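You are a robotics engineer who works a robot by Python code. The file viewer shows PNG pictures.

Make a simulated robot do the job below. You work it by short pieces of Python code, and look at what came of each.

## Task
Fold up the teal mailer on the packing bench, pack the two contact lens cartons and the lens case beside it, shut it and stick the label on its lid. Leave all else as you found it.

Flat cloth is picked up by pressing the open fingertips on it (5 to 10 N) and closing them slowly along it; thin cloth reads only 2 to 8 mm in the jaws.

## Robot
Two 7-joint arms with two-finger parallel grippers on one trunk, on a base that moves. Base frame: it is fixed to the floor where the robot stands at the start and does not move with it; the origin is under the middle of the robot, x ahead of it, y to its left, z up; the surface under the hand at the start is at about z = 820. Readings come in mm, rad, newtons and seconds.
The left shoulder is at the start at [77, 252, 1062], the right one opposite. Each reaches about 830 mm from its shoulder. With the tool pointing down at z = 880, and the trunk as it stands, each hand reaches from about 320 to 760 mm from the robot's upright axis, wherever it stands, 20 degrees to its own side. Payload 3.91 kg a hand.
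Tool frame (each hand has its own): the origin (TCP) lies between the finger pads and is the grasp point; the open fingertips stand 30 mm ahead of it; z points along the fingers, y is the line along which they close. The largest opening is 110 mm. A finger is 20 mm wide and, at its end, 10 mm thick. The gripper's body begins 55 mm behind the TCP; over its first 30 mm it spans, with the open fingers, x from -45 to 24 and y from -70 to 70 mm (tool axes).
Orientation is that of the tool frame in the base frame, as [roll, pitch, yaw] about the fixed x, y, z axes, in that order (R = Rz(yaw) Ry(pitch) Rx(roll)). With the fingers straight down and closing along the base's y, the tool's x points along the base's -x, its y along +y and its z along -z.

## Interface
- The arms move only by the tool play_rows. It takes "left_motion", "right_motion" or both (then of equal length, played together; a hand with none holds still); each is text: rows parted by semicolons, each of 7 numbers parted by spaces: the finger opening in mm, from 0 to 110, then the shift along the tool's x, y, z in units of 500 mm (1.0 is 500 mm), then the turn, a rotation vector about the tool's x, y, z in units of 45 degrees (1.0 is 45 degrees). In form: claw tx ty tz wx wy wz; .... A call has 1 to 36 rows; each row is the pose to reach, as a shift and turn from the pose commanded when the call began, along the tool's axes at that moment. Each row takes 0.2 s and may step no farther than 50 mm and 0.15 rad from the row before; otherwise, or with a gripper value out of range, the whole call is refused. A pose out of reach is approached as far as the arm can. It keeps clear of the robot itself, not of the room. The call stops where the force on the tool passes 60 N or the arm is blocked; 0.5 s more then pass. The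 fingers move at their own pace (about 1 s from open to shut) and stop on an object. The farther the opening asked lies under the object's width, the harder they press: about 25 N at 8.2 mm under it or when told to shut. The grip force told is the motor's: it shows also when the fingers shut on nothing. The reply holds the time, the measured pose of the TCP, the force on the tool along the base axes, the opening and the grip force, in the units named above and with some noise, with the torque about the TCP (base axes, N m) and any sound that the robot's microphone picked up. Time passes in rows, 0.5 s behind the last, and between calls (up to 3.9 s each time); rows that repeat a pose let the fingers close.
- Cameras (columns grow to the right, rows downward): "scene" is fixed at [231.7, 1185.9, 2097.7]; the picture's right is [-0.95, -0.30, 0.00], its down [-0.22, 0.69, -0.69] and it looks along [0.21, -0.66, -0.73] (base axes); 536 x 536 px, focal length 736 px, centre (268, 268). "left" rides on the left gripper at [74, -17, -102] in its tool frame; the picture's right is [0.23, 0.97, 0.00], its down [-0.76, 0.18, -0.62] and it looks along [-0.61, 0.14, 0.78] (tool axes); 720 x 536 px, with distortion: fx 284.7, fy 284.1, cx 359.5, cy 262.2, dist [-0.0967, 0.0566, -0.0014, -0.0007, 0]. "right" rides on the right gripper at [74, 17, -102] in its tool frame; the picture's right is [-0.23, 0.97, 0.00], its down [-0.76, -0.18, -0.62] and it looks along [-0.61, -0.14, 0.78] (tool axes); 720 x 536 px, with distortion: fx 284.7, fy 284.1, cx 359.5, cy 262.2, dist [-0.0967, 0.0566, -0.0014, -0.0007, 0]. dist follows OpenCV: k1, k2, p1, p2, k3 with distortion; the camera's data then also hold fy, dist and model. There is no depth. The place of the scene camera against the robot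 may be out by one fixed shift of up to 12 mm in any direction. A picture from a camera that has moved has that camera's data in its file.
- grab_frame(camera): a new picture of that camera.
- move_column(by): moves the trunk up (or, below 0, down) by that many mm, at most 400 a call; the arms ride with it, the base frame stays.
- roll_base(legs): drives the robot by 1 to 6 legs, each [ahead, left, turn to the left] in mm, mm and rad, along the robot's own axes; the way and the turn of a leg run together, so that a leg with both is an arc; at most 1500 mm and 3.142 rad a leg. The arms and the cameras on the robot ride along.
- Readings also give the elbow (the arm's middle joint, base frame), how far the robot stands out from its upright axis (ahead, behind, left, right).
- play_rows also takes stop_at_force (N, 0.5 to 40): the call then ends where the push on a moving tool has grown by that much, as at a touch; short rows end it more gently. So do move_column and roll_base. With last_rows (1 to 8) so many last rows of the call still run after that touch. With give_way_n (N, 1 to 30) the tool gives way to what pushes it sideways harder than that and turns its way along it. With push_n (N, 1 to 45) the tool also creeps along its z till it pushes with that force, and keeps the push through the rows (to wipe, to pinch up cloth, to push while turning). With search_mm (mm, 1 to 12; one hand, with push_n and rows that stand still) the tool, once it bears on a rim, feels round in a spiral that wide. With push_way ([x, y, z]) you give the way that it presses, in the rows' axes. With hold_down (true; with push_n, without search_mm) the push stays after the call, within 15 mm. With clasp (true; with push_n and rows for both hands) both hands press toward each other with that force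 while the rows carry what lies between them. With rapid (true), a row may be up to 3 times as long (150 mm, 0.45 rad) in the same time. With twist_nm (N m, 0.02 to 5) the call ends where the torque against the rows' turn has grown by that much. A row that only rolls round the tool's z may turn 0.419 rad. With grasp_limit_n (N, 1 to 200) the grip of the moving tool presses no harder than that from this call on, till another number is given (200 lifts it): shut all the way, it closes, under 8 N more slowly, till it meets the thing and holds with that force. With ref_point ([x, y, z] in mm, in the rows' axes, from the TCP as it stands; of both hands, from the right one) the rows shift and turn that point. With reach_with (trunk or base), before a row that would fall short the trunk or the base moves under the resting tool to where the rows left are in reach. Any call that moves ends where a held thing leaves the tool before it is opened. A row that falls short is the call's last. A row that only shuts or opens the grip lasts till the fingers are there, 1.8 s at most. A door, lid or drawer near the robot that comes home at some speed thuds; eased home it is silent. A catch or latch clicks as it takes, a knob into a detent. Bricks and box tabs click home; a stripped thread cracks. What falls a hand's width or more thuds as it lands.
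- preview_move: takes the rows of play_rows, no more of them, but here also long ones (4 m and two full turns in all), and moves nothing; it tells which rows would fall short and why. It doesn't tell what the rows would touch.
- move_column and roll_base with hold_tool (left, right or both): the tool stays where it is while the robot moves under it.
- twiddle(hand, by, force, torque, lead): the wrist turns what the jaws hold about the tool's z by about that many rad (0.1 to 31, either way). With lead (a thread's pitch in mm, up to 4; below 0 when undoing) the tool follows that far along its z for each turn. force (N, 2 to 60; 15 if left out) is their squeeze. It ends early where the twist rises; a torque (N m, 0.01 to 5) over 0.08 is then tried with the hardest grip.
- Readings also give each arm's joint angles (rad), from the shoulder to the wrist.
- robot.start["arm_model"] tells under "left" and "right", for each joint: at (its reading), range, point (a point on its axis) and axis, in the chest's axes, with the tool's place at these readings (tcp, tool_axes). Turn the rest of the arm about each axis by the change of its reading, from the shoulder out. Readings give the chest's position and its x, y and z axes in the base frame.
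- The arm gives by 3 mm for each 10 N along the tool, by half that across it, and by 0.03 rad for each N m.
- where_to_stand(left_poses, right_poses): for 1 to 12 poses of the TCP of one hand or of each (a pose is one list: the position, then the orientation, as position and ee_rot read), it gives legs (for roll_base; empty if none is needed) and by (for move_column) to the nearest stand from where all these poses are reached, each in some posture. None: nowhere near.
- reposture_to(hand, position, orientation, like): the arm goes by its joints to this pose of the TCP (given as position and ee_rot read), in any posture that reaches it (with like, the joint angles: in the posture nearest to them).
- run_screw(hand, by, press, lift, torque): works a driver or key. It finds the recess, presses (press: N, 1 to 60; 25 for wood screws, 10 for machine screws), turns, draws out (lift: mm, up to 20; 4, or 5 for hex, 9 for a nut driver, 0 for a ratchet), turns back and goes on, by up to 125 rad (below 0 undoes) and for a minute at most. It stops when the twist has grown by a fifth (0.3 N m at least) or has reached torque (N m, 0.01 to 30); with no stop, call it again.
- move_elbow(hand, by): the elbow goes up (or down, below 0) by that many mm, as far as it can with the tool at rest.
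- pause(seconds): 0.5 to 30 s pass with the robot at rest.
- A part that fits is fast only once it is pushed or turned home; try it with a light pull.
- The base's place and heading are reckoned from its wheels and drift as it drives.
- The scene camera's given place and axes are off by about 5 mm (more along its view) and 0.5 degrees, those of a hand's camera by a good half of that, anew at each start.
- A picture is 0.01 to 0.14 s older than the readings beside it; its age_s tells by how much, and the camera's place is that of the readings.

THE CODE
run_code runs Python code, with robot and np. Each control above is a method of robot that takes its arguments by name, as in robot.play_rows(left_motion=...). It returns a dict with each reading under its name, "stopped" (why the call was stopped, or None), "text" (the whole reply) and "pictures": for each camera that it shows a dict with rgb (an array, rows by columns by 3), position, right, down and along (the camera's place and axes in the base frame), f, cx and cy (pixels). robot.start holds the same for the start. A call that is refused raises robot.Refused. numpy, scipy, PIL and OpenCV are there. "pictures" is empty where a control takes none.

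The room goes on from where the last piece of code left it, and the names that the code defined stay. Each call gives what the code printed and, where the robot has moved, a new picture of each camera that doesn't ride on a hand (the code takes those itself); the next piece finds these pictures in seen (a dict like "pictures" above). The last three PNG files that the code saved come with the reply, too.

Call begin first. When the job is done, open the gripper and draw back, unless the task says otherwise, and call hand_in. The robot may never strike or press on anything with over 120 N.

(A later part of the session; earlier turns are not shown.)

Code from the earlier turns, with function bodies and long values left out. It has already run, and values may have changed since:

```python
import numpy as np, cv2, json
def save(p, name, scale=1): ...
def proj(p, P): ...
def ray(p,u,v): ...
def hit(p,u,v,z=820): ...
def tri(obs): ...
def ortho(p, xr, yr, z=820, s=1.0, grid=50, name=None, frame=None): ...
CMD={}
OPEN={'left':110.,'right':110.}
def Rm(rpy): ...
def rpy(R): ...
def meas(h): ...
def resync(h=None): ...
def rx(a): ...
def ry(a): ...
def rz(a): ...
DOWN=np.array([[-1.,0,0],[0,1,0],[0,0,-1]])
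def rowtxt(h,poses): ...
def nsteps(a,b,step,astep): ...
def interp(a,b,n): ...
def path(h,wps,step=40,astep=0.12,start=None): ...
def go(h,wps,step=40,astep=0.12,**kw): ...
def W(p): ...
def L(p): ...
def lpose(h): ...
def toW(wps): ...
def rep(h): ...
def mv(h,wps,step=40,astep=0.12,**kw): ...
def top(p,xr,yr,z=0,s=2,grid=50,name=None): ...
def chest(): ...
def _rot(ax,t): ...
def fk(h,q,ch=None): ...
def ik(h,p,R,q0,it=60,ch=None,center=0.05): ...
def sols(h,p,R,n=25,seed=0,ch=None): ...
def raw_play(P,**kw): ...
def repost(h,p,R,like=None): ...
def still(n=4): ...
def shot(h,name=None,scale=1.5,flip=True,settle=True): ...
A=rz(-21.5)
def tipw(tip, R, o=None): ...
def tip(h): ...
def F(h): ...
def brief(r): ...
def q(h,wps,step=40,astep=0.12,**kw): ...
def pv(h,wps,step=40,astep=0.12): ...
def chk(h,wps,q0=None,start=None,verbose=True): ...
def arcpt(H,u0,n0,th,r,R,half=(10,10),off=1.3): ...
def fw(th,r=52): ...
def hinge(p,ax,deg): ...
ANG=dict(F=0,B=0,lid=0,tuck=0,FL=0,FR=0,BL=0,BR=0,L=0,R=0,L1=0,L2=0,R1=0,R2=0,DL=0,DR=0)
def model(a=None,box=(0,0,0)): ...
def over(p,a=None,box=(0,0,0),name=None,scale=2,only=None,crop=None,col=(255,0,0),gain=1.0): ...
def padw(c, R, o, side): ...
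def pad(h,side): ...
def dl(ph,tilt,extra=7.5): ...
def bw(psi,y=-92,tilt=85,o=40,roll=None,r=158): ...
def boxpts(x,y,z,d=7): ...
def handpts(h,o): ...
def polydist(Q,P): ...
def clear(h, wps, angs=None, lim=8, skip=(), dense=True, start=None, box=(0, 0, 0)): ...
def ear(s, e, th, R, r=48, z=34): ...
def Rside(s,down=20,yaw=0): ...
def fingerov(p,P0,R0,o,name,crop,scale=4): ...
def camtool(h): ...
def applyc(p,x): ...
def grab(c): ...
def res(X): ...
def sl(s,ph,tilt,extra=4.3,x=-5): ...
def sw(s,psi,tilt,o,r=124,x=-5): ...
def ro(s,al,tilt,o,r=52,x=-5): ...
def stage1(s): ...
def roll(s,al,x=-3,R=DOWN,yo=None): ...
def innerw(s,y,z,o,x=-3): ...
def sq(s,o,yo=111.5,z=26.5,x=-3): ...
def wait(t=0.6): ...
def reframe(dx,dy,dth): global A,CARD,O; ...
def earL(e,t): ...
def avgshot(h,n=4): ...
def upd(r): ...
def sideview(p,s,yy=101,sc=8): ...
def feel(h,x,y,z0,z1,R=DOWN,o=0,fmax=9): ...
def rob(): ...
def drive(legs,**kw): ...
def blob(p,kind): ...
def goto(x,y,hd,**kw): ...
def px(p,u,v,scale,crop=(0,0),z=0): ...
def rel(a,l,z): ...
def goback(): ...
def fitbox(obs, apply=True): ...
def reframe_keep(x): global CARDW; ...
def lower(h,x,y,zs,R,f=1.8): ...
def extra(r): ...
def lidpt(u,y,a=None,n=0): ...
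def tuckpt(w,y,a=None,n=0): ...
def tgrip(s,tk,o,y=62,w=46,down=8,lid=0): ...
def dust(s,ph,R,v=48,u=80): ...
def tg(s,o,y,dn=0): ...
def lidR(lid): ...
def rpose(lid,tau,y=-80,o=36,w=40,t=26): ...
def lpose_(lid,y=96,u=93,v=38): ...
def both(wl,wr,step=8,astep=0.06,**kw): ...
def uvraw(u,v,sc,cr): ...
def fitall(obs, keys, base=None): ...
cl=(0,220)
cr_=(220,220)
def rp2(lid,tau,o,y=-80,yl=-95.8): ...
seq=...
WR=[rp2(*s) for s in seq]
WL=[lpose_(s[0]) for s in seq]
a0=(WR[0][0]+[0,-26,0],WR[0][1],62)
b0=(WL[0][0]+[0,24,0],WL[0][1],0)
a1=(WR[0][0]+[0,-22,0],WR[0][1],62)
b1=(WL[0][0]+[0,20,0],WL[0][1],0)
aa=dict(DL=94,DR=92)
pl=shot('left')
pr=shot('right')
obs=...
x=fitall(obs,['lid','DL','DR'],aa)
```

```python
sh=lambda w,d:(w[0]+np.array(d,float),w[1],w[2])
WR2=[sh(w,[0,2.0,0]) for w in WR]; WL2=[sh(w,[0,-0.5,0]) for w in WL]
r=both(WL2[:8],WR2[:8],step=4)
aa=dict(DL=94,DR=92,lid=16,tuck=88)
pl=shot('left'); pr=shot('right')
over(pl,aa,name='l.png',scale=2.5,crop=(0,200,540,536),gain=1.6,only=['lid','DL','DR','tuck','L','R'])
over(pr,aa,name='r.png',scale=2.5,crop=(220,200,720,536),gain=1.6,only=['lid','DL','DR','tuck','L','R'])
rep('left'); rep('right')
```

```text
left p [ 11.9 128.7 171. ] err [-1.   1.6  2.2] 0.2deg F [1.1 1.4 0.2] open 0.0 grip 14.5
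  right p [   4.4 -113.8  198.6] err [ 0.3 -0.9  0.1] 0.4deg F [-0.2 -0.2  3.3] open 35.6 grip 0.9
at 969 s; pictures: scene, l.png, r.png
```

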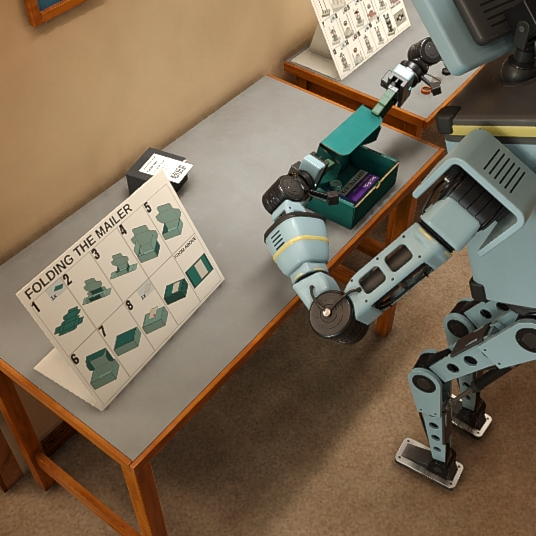

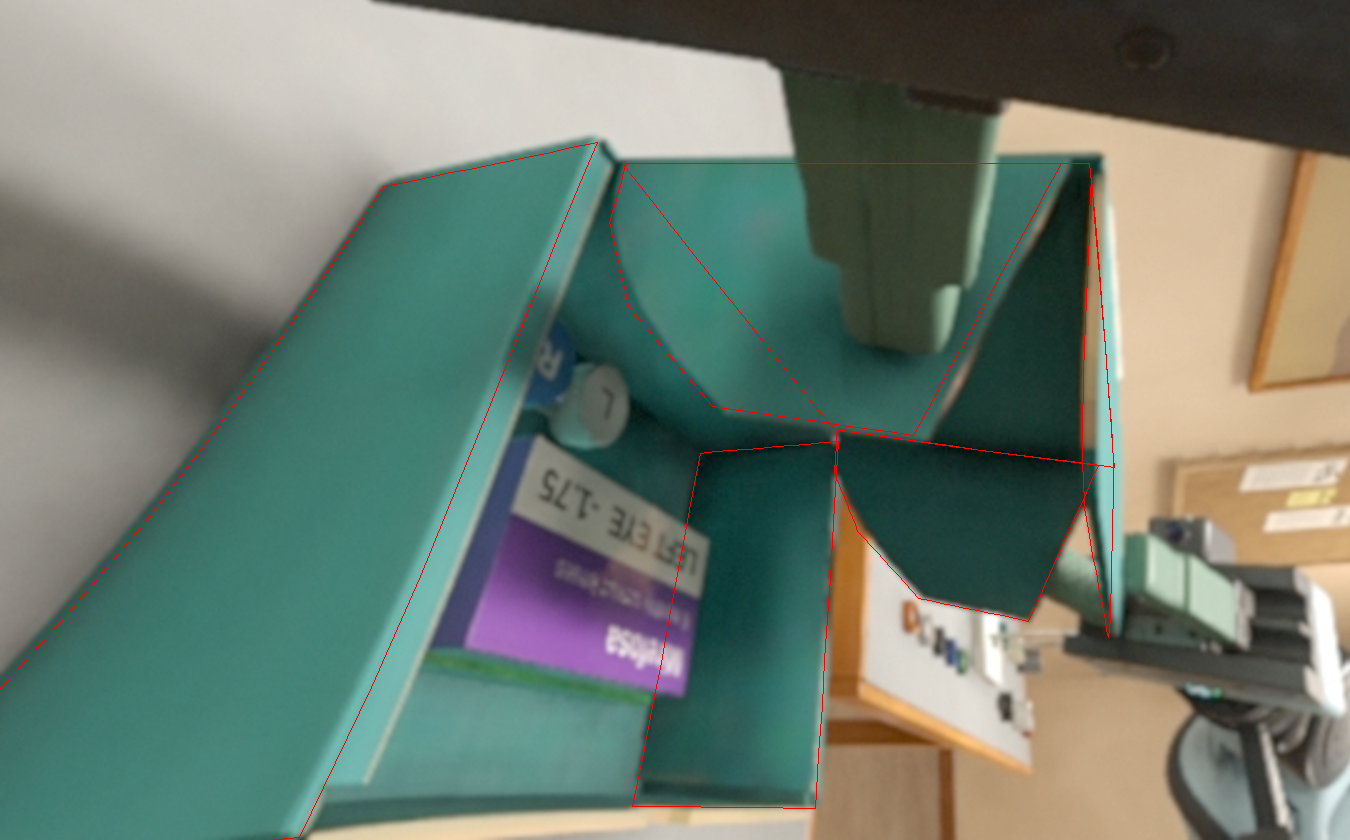

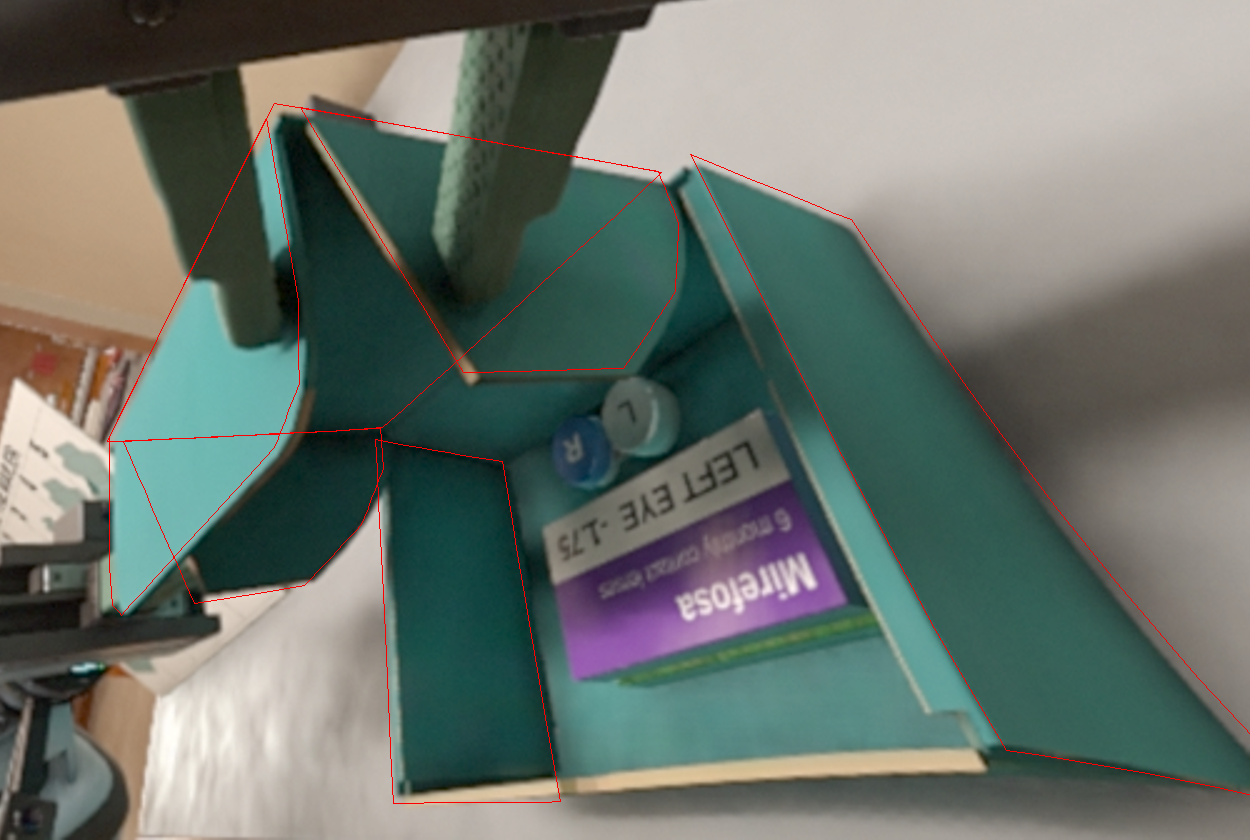

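```python
r=both(WL2[8:11],WR2[8:11],step=4)
aa=dict(DL=94,DR=92,lid=34,tuck=88)
pl=shot('left'); pr=shot('right')
over(pl,aa,name='l.png',scale=2.5,crop=(0,200,540,536),gain=1.6,only=['lid','DL','DR','tuck','L','R'])
over(pr,aa,name='r.png',scale=2.5,crop=(220,200,720,536),gain=1.6,only=['lid','DL','DR','tuck','L','R'])
rep('left'); rep('right')
```

```text
left p [-12.9 128.7 146.9] err [-1.   1.7  0.9] 0.4deg F [-0.5  1.  -0.5] open 0.0 grip 13.9
  right p [ -29.2 -113.4  171.9] err [ 0.2 -0.6  0.4] 0.1deg F [ 0.4 -2.3  4.1] open 35.7 grip 1.0
at 973 s; pictures: scene, l.png, r.png
```

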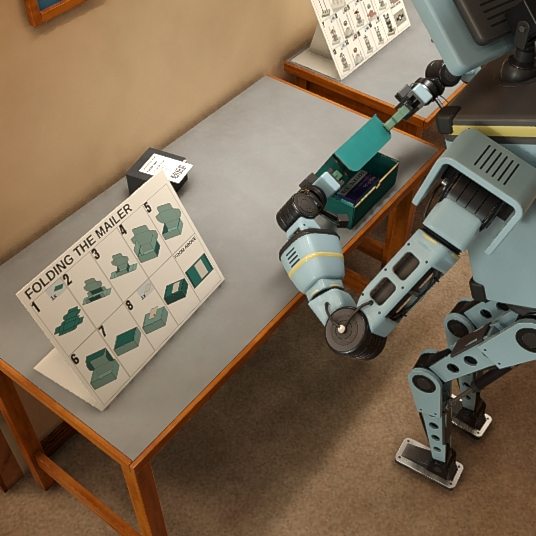

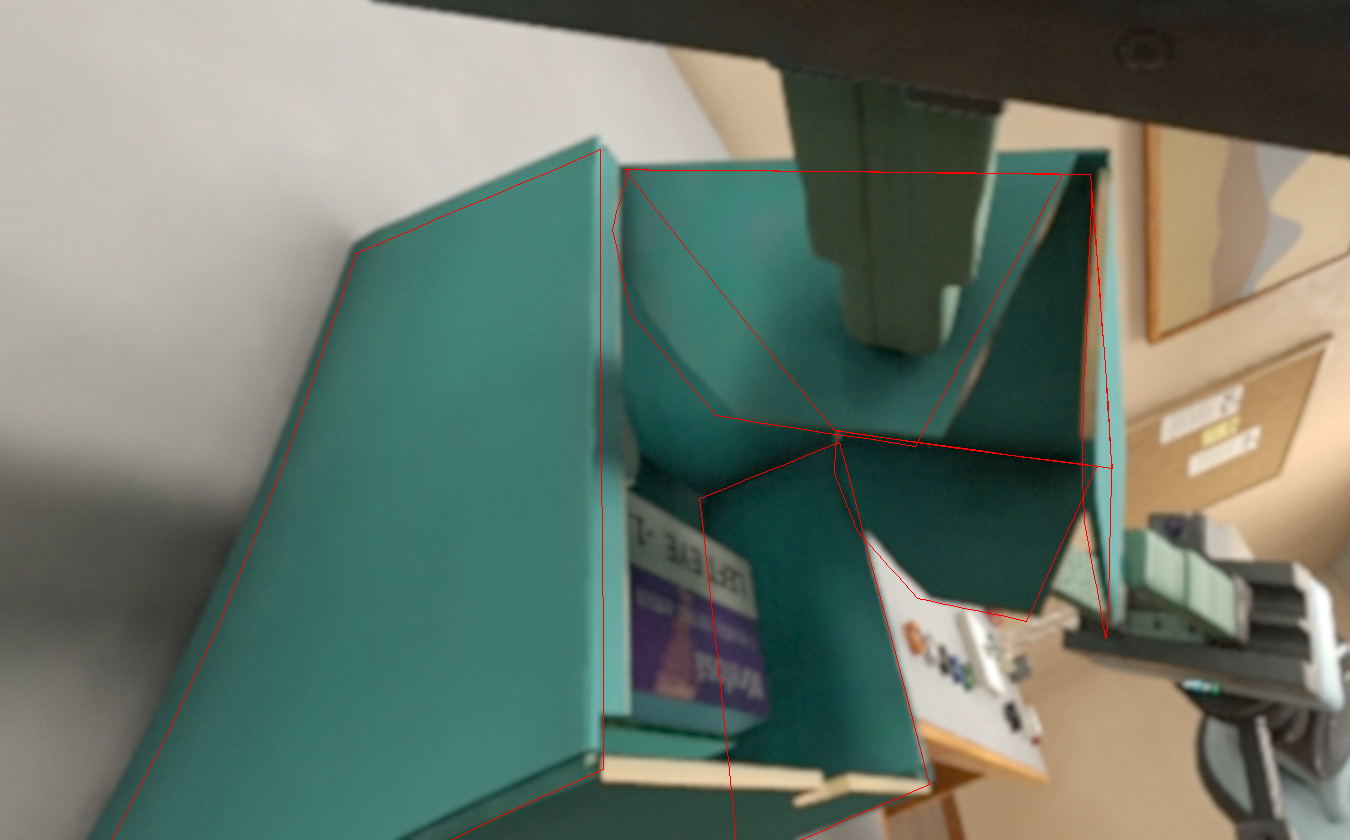

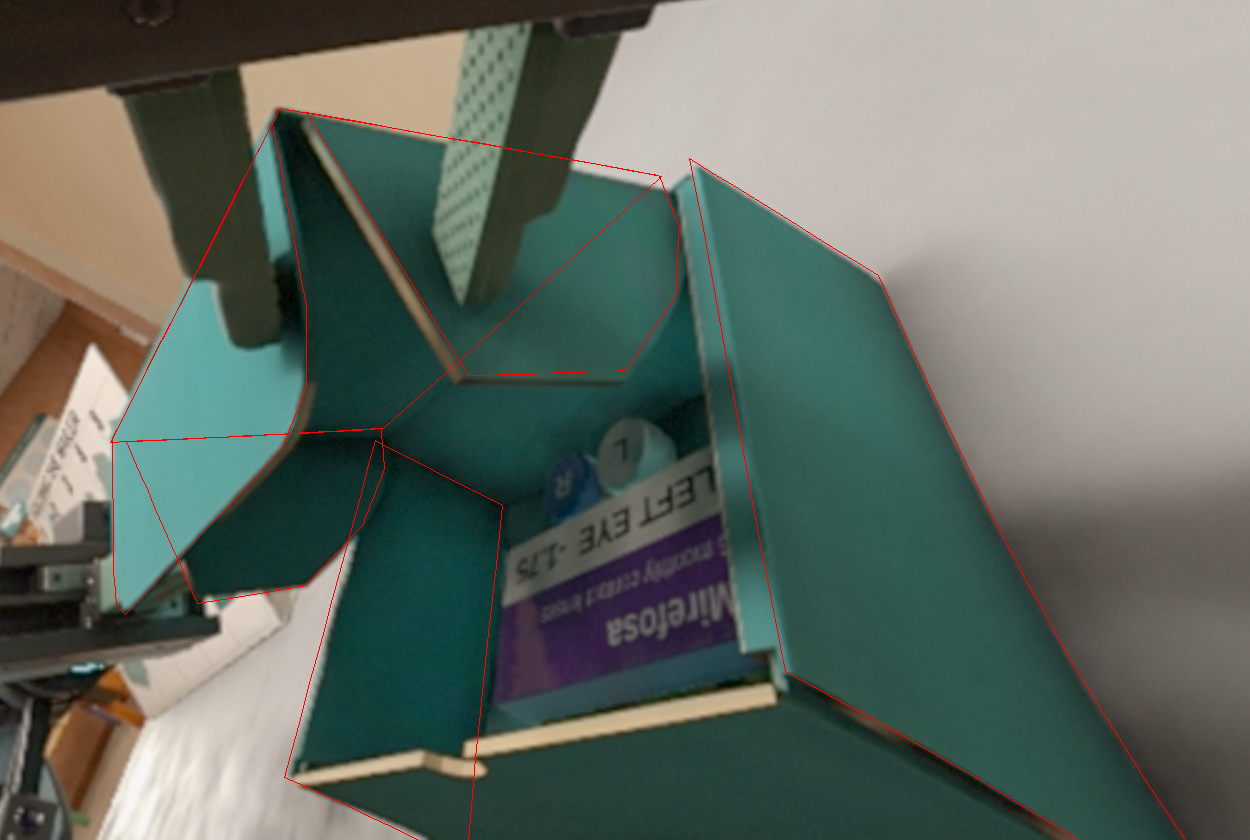

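```python
r=robot.pause(seconds=3); upd(r); print(r['text'][:1500])
r=both(WL2[11:],WR2[11:],step=4)
aa=dict(DL=94,DR=92,lid=52,tuck=88)
r=robot.pause(seconds=2); upd(r); rep('left'); rep('right')
pl=shot('left',settle=False); pr=shot('right',settle=False)
over(pl,aa,name='l.png',scale=2.5,crop=(0,200,540,536),gain=1.6,only=['lid','DL','DR','tuck','L','R'])
over(pr,aa,name='r.png',scale=2.5,crop=(220,200,720,536),gain=1.6,only=['lid','DL','DR','tuck','L','R'])
```

```text
time: 975.8
left_position: [463.5, -104.4, 966.9]
left_ee_rot: [-1.83, 0.536, 2.768]
left_force: [0.1, 1.4, -0.4]
left_mean force: [0.2, 1.28, -0.45]
left_ft_torque: [-0.04, -0.01, -0.01]
left_opening: 0.0
left_finger_force: 14.3
left_joint angles: [0.651, 0.792, -0.476, 2.035, 1.929, -0.909, -0.051]
left_elbow: [327.7, 321.4, 956.1]
right_position: [360.6, -324.2, 991.9]
right_ee_rot: [2.027, 0.54, 2.771]
right_force: [-0.8, -1.7, 4.0]
right_mean force: [-1.16, -1.26, 2.94]
right_ft_torque: [0.09, -0.06, 0.01]
right_opening: 35.7
right_finger_force: 1.0
right_joint angles: [1.346, 1.176, -1.325, 2.297, 1.731, -0.353, 0.398]
right_elbow: [21.0, -658.8, 1101.8]
trunk travel left (down, up): [-443.0, 72.0]
robot x, y, heading: [31.9, -80.6, -0.342]
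stands out: [455.0, 280.0, 560.0, 616.0]
chest position: [63.9, -90.5, 1190.4]
chest axes: [[0.8736, -0.3135, -0.3721], [0.3377, 0.9412, 0.0], [0.3503, -0.1257, 0.9282]]
stops so far: 1
  left p [-30.7 129.2 117. ] err [-2.3  2.2  0.4] 0.4deg F [0.1 1.4 0.3] open 0.0 grip 14.4
  right p [ -53.8 -112.9  134.6] err [-0.8 -0.  -0.9] 0.3deg F [-1.3 -0.6  2.4] open 35.9 grip 1.1
at 980 s; pictures: scene, l.png, r.png
```

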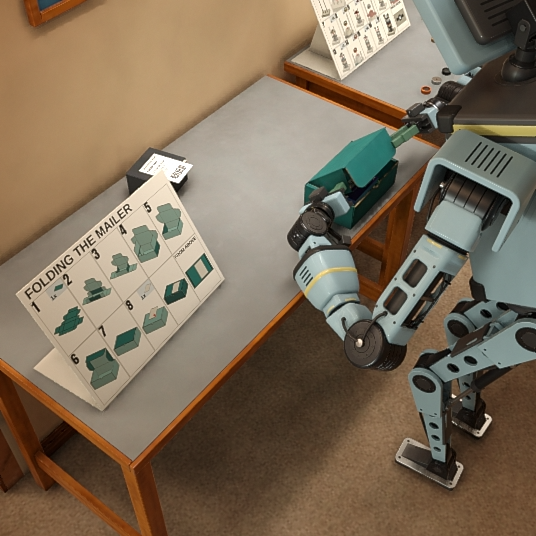

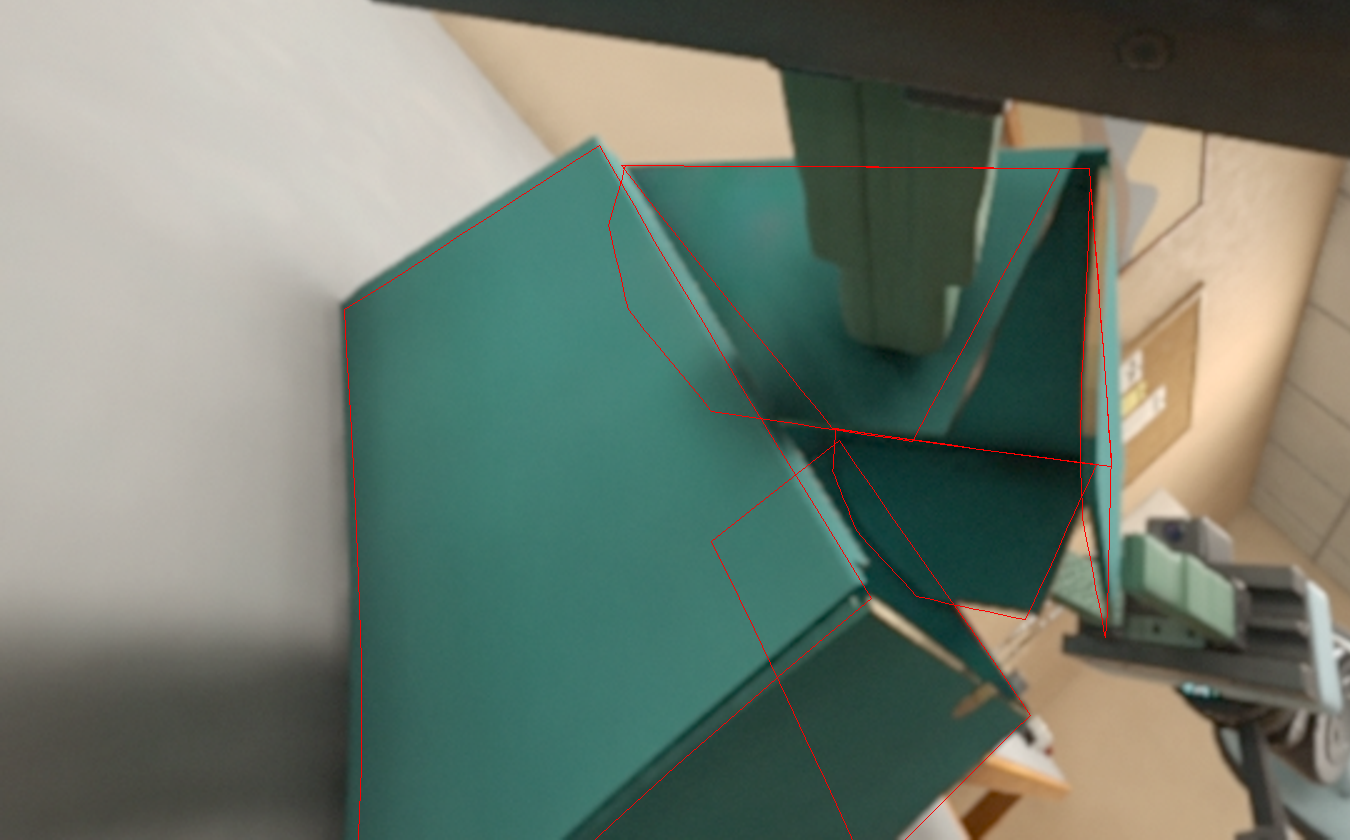

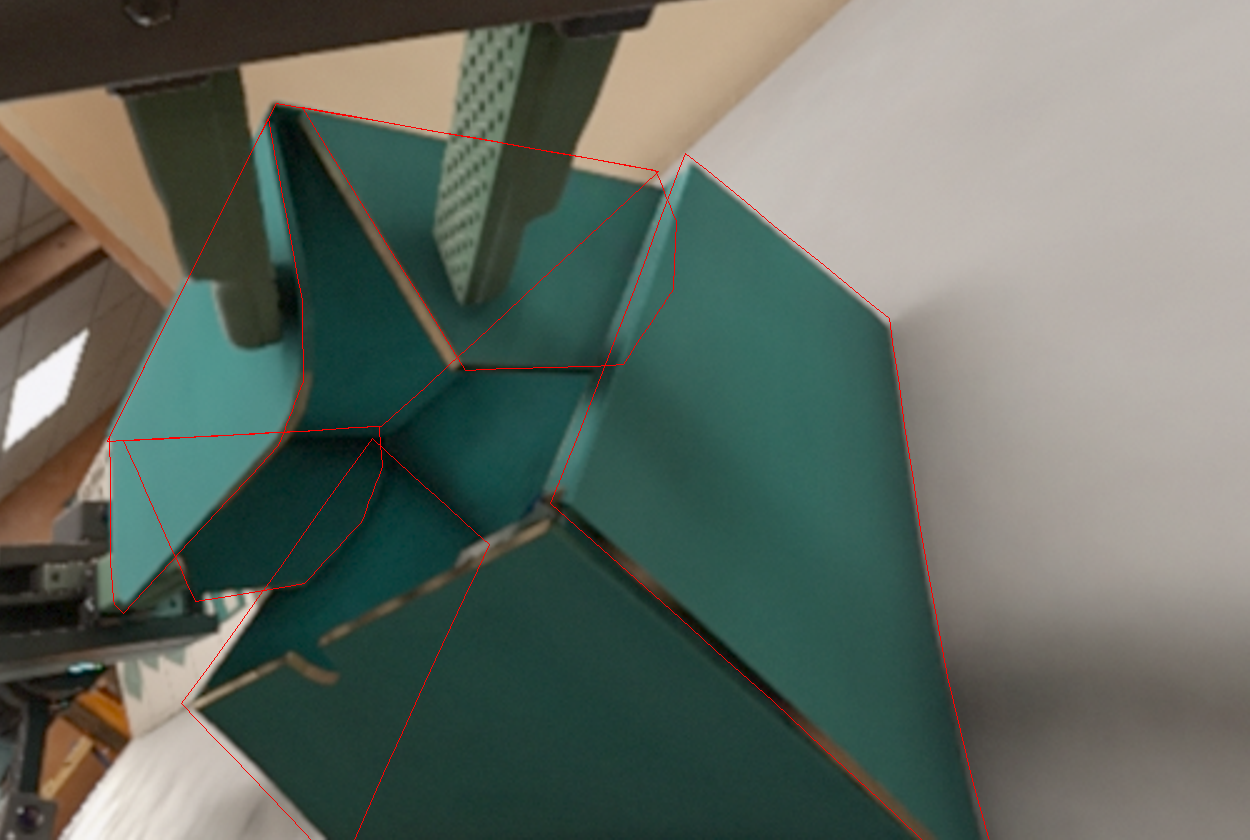

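```python
ANG.update(DL=90,DR=90,lid=52,tuck=88)
Y=-78
rc=[rpose(52,88,y=Y,o=36,t=31),rpose(52,88,y=Y,o=36,t=37),rpose(52,88,y=Y,o=50,t=37),rpose(52,88,y=Y,o=64,t=37),rpose(52,88,y=Y,o=76,t=33),rpose(52,88,y=Y,o=84,t=30)]
clear('right',rc,skip=('tuck','DR'),lim=10)
fin=[(54,94),(56,100),(59,104),(63,104),(66,102),(69,100),(71,98)]
rf=[rpose(l,t,y=Y,o=84,t=30) for l,t in fin]
clear('right',rf,angs=[dict(lid=l,tuck=t) for l,t in fin],skip=('tuck',),lim=12)
pv('right',rc+rf)
for l,t in fin: print(l,t,tuckpt(69,0,dict(lid=l,tuck=t),n=1.3).round(1))
print(LAST['right_joint angles'] if 'LAST' in globals() else '')
print([j['range'] for j in robot.start['arm_model']['right']['joints']] if 'joints' in robot.start['arm_model']['right'] else robot.start['arm_model']['right'].keys())
```

```text
clear: {}
clear: {'finger-R': (11.7, 4), 'finger-F': (6.5, 6), 'finger-R2': (12.0, 6)}
preview: every row is in reach
54 94 [-70.6   0.  106.5]
56 100 [-65.3   0.   97.7]
59 104 [-61.7   0.   88.6]
63 104 [-62.    0.   79.2]
66 102 [-64.1   0.   72.8]
69 100 [-66.    0.   66.2]
71 98 [-67.8   0.   62. ]

dict_keys(['at', 'range', 'point', 'axis', 'slides', 'tcp', 'tool_axes'])
at 980 s; pictures: scene
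```

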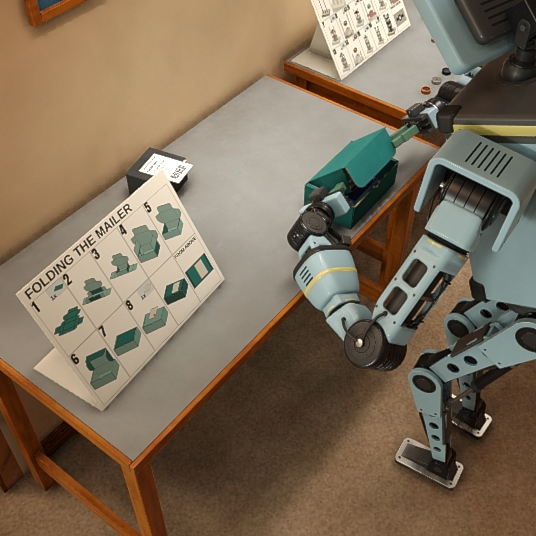

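```python
w0=WL2[-1]
Rb=ry(4)@DOWN   # check sign: want wrist leaning away from robot
print(Rb[:,2])
lb=[sh(w0,[0,35,0]),(w0[0]+[20,60,70],w0[1],0),tipw((90,130,200),rx(-25)@DOWN,110),tipw((125,-30,150),Rb,110),tipw((110,-30,52),Rb,110),tipw((92,-30,52),Rb,110)]
clear('left',lb,lim=20,skip=('DL',)); chk('left',lb); pv('left',lb)
clear('left',[tipw((84,-30,52),Rb,110)],start=lb[-1],lim=25)
```

```text
[-0.07  0.   -1.  ]
clear: {'finger-B': (10.8, 5), 'finger-lid': (11.4, 5), 'finger-BR': (12.4, 5), 'finger-DR': (12.6, 5), 'finger-R': (14.5, 5), 'finger-R2': (17.2, 5)}
rows 26 maxerr 0.0 margin,joint,row (np.float64(0.37), 2, 20) q [ 1.79  0.02 -1.63  1.16  1.52 -1.48  1.12] elbow [-49.6  232.89 311.2 ]
preview: every row is in reach
clear: {'finger-B': (2.8, 0), 'finger-lid': (3.4, 0), 'finger-BR': (6.0, 0), 'finger-DR': (4.8, 0), 'finger-R': (8.6, 0), 'finger-R2': (9.3, 0)}
at 980 s; pictures: scene
```

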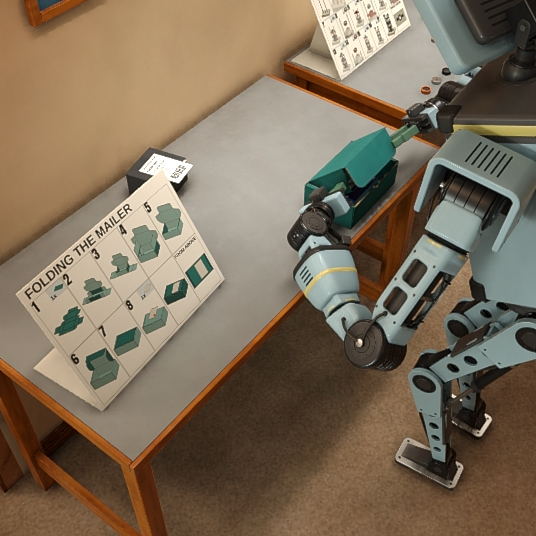

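```python
r=both([sh(w0,[0,4,0]),sh(w0,[0,10,0]),sh(w0,[0,18,0]),sh(w0,[0,24,0]),sh(w0,[0,30,0]),lb[0]],rc,step=3,astep=0.035)
r=robot.pause(seconds=1.5); upd(r); rep('left'); rep('right')
pl=shot('left',settle=False); pr=shot('right',settle=False)
over(pl,name='l.png',scale=2.5,crop=(0,200,540,536),gain=1.6,only=['lid','DL','DR','tuck','L','R'])
over(pr,name='r.png',scale=2.5,crop=(150,200,650,536),gain=1.6,only=['lid','DL','DR','tuck','L','R'])
```

```text
left p [-29.1 162.  116.8] err [-0.7 -0.   0.2] 0.4deg F [0.2 0.2 0.3] open 0.0 grip 14.1
  right p [ -40.2 -125.1  123.4] err [-1.  -0.1 -0. ] 0.4deg F [ 1.5  0.7 -1. ] open 84.6 grip 0.1
at 986 s; pictures: scene, l.png, r.png
```

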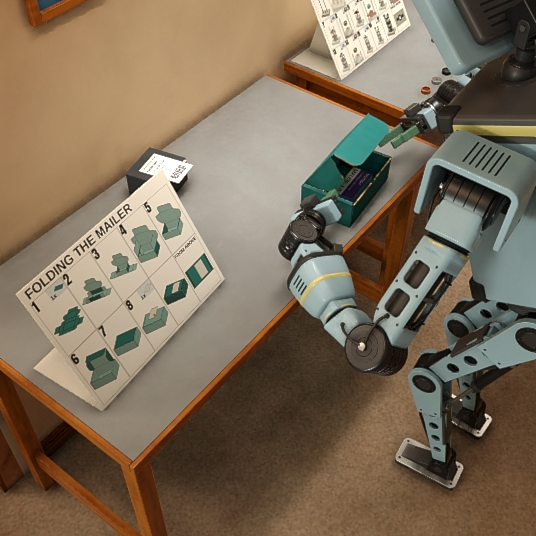

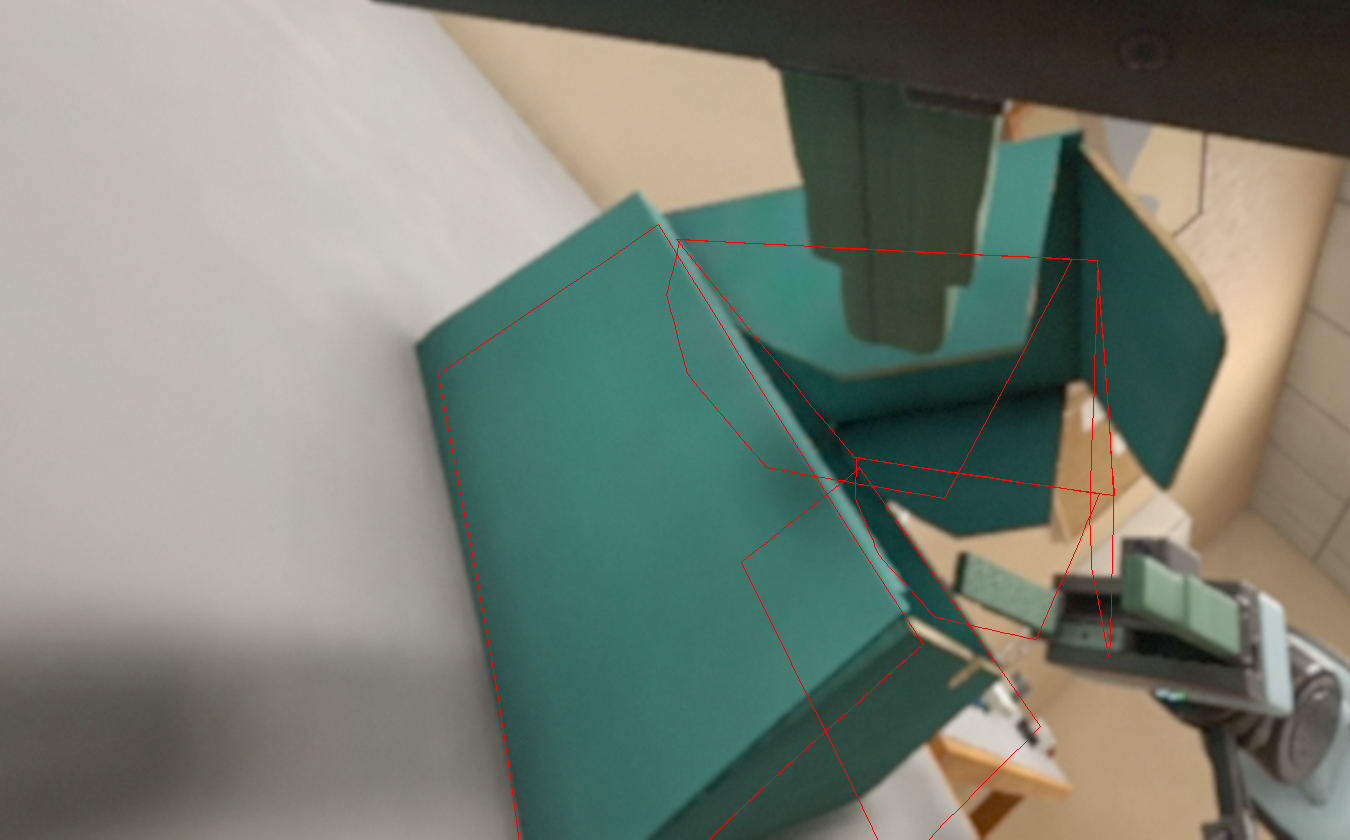

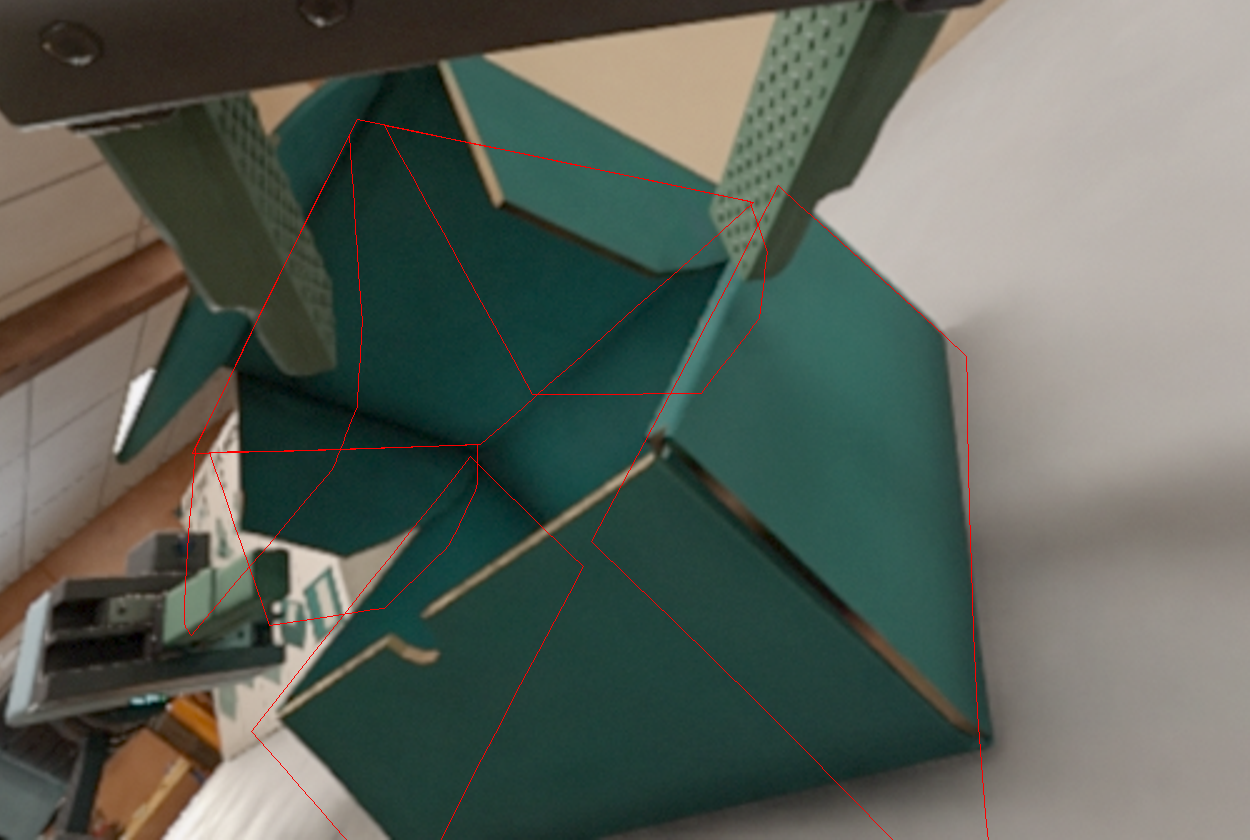

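```python
cl=(0,200);cr_=(150,200)
obs=[(pl,415,346,2.5,cl,(71,109,1)),(pl,638,191,2.5,cl,(71,108,77)),(pl,1082,131,2.5,cl,('lid',2)),(pl,908,612,2.5,cl,(-71,108,77)),(pl,998,672,2.5,cl,(-70,-104,78)),
(pl,1025,346,2.5,cl,('DL',4)),(pl,840,378,2.5,cl,('DL',3)),(pl,1052,524,2.5,cl,('DR',4)),(pl,958,536,2.5,cl,('DR',3)),(pl,1085,380,2.5,cl,('lid',1)),
(pr,945,337,2.5,cr_,(71,-109,1)),(pr,662,438,2.5,cr_,(-71,-108,77)),(pr,992,740,2.5,cr_,(-71,-109,1)),(pr,278,715,2.5,cr_,(-70,104,78)),
(pr,497,205,2.5,cr_,('DR',4)),(pr,655,273,2.5,cr_,('DR',3)),(pr,243,528,2.5,cr_,('DL',4)),(pr,345,556,2.5,cr_,('DL',3)),(pr,222,366,2.5,cr_,('lid',2))]
x=fitall(obs,['lid','DL','DR'],dict(lid=30))
a2=dict(zip(['lid','DL','DR'],x[3:])); a2['tuck']=66
over(pl,a2,box=tuple(x[:3]),name='l.png',scale=2.5,crop=(0,200,540,536),gain=1.6,only=['lid','DL','DR','tuck','L','R','F'])
over(pr,a2,box=tuple(x[:3]),name='r.png',scale=2.5,crop=(150,200,650,536),gain=1.6,only=['lid','DL','DR','tuck','L','R','F'])
```

```text
box [14.8  4.1  5.2] {'lid': np.float64(35.2), 'DL': np.float64(88.8), 'DR': np.float64(89.2)} 
res [[2.6, -0.4], [1.0, -2.9], [4.8, -1.3], [0.5, -5.4], [-0.6, 1.5], [5.4, -1.8], [2.8, 0.3], [4.3, 0.7], [4.6, 0.7], [4.9, -0.3], [1.9, 2.8], [1.8, 0.8], [-1.3, -4.5], [2.8, 2.3], [0.6, 2.2], [2.8, 1.8], [1.3, 0.9], [-0.8, 1.7], [1.2, 1.1]]
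at 986 s; pictures: l.png, r.png
```

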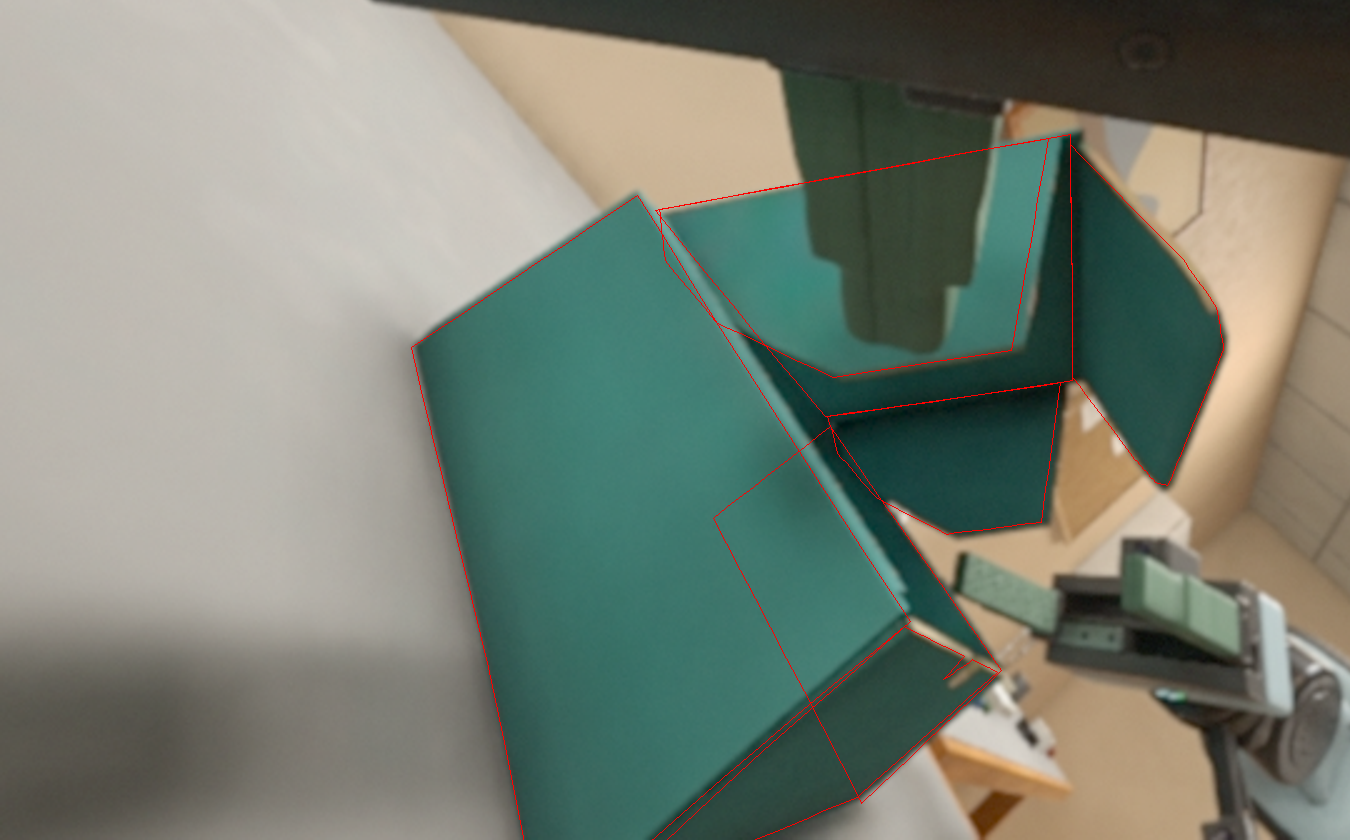

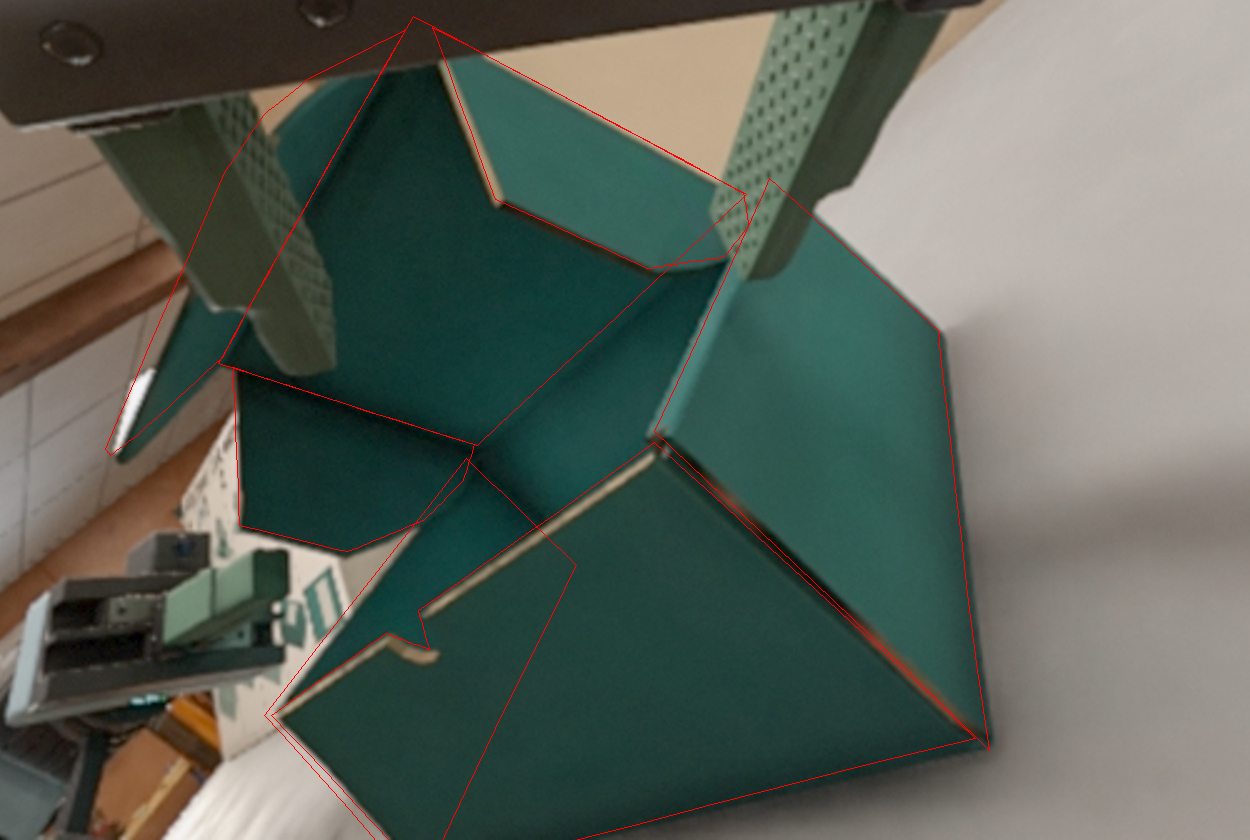

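```python
reframe(*x[:3]); ANG.update(DL=89,DR=89,lid=35.2,tuck=67)
def cur(h): return (L(CMD[h][0]),A.T@CMD[h][1],OPEN[h])
c=cur('right'); print(c[0],pad('right',1),pad('right',-1))
ro=[sh(c,[-10,-25,0]),(c[0]+[-10,-60,0],c[1],110)]
clear('right',ro,lim=15); pv('right',ro)
w0=cur('left'); Rb=ry(16)@DOWN
lb=[(w0[0]+[20,30,70],w0[1],0),tipw((100,170,210),rx(-25)@ry(8)@DOWN,110),tipw((150,60,190),Rb,110),tipw((135,-25,130),Rb,110),tipw((112,-25,64),Rb,110),tipw((95,-25,64),Rb,110)]
clear('left',lb,lim=25); chk('left',lb); pv('left',lb)
clear('left',[tipw((83,-25,64),Rb,110)],start=lb[-1],lim=25)
print(robot.start['arm_model']['left']['range'])
```

```text
[ -65.48 -123.68  123.4 ] [-78.38 -75.23 137.64] [ -27.48 -122.43   89.28]
clear: {}
preview: every row is in reach
clear: {'finger-B': (13.4, 5), 'finger-lid': (15.9, 5), 'finger-BR': (20.9, 5), 'finger-DR': (18.5, 5), 'finger-R': (23.3, 5), 'finger-R2': (22.9, 5)}
rows 25 maxerr 0.0 margin,joint,row (np.float64(0.1), 2, 20) q [ 1.78 -0.07 -1.55  0.79  1.65 -1.64  0.93] elbow [-49.13 203.68 308.65]
preview: every row is in reach
clear: {'finger-B': (1.5, 0), 'finger-lid': (4.3, 0), 'finger-BR': (16.1, 0), 'finger-DR': (9.4, 0), 'finger-R': (17.9, 0), 'finger-R2': (14.3, 0)}
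[[-1.15192, 2.96706], [-0.40143, 2.56563], [-2.56563, 2.56563], [0.03491, 2.51327], [-2.86234, 2.86234], [-2.00713, 2.00713], [-3.00197, 3.00197]]
at 986 s; pictures: scene
```

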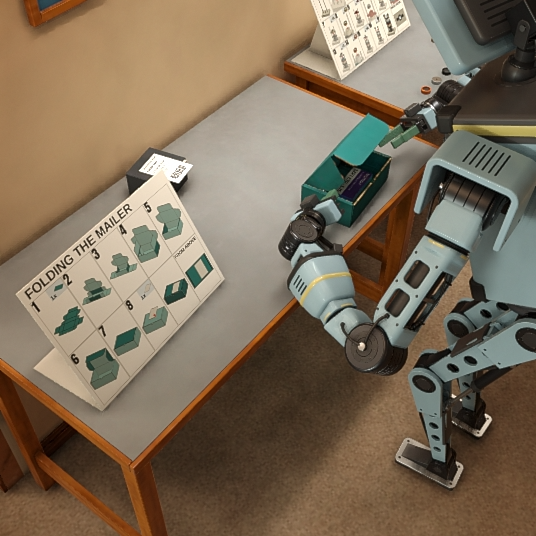

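```python
r=mv('right',ro,step=12)
r=mv('left',lb[:4],step=25)
r=mv('left',lb[4:],step=12)
pl=shot('left'); pr=shot('right')
over(pl,name='l.png',scale=1.8,gain=1.5,only=['lid','B','tuck','L','R'])
over(pr,name='r.png',scale=1.8,gain=1.5,only=['lid','DL','DR','tuck','L','R','F'])
```

```text
t=988 ok
  right p [ -74.9 -183.4  122.9] err [ 0.6  0.3 -0.5] 0.5deg F [0.3 0.1 0.1] open 109.7 grip 0.1
t=993 ok
  left p [141.1 -24.1 157.6] err [-2.2  0.9 -1.2] 0.3deg F [-0.5 -0.5 -0.1] open 110.0 grip 0.0
t=995 ok
  left p [100.8 -23.3  93. ] err [-2.5  1.7  0.2] 0.1deg F [0.5 0.2 0.6] open 110.0 grip 0.0
at 996 s; pictures: scene, l.png, r.png
```

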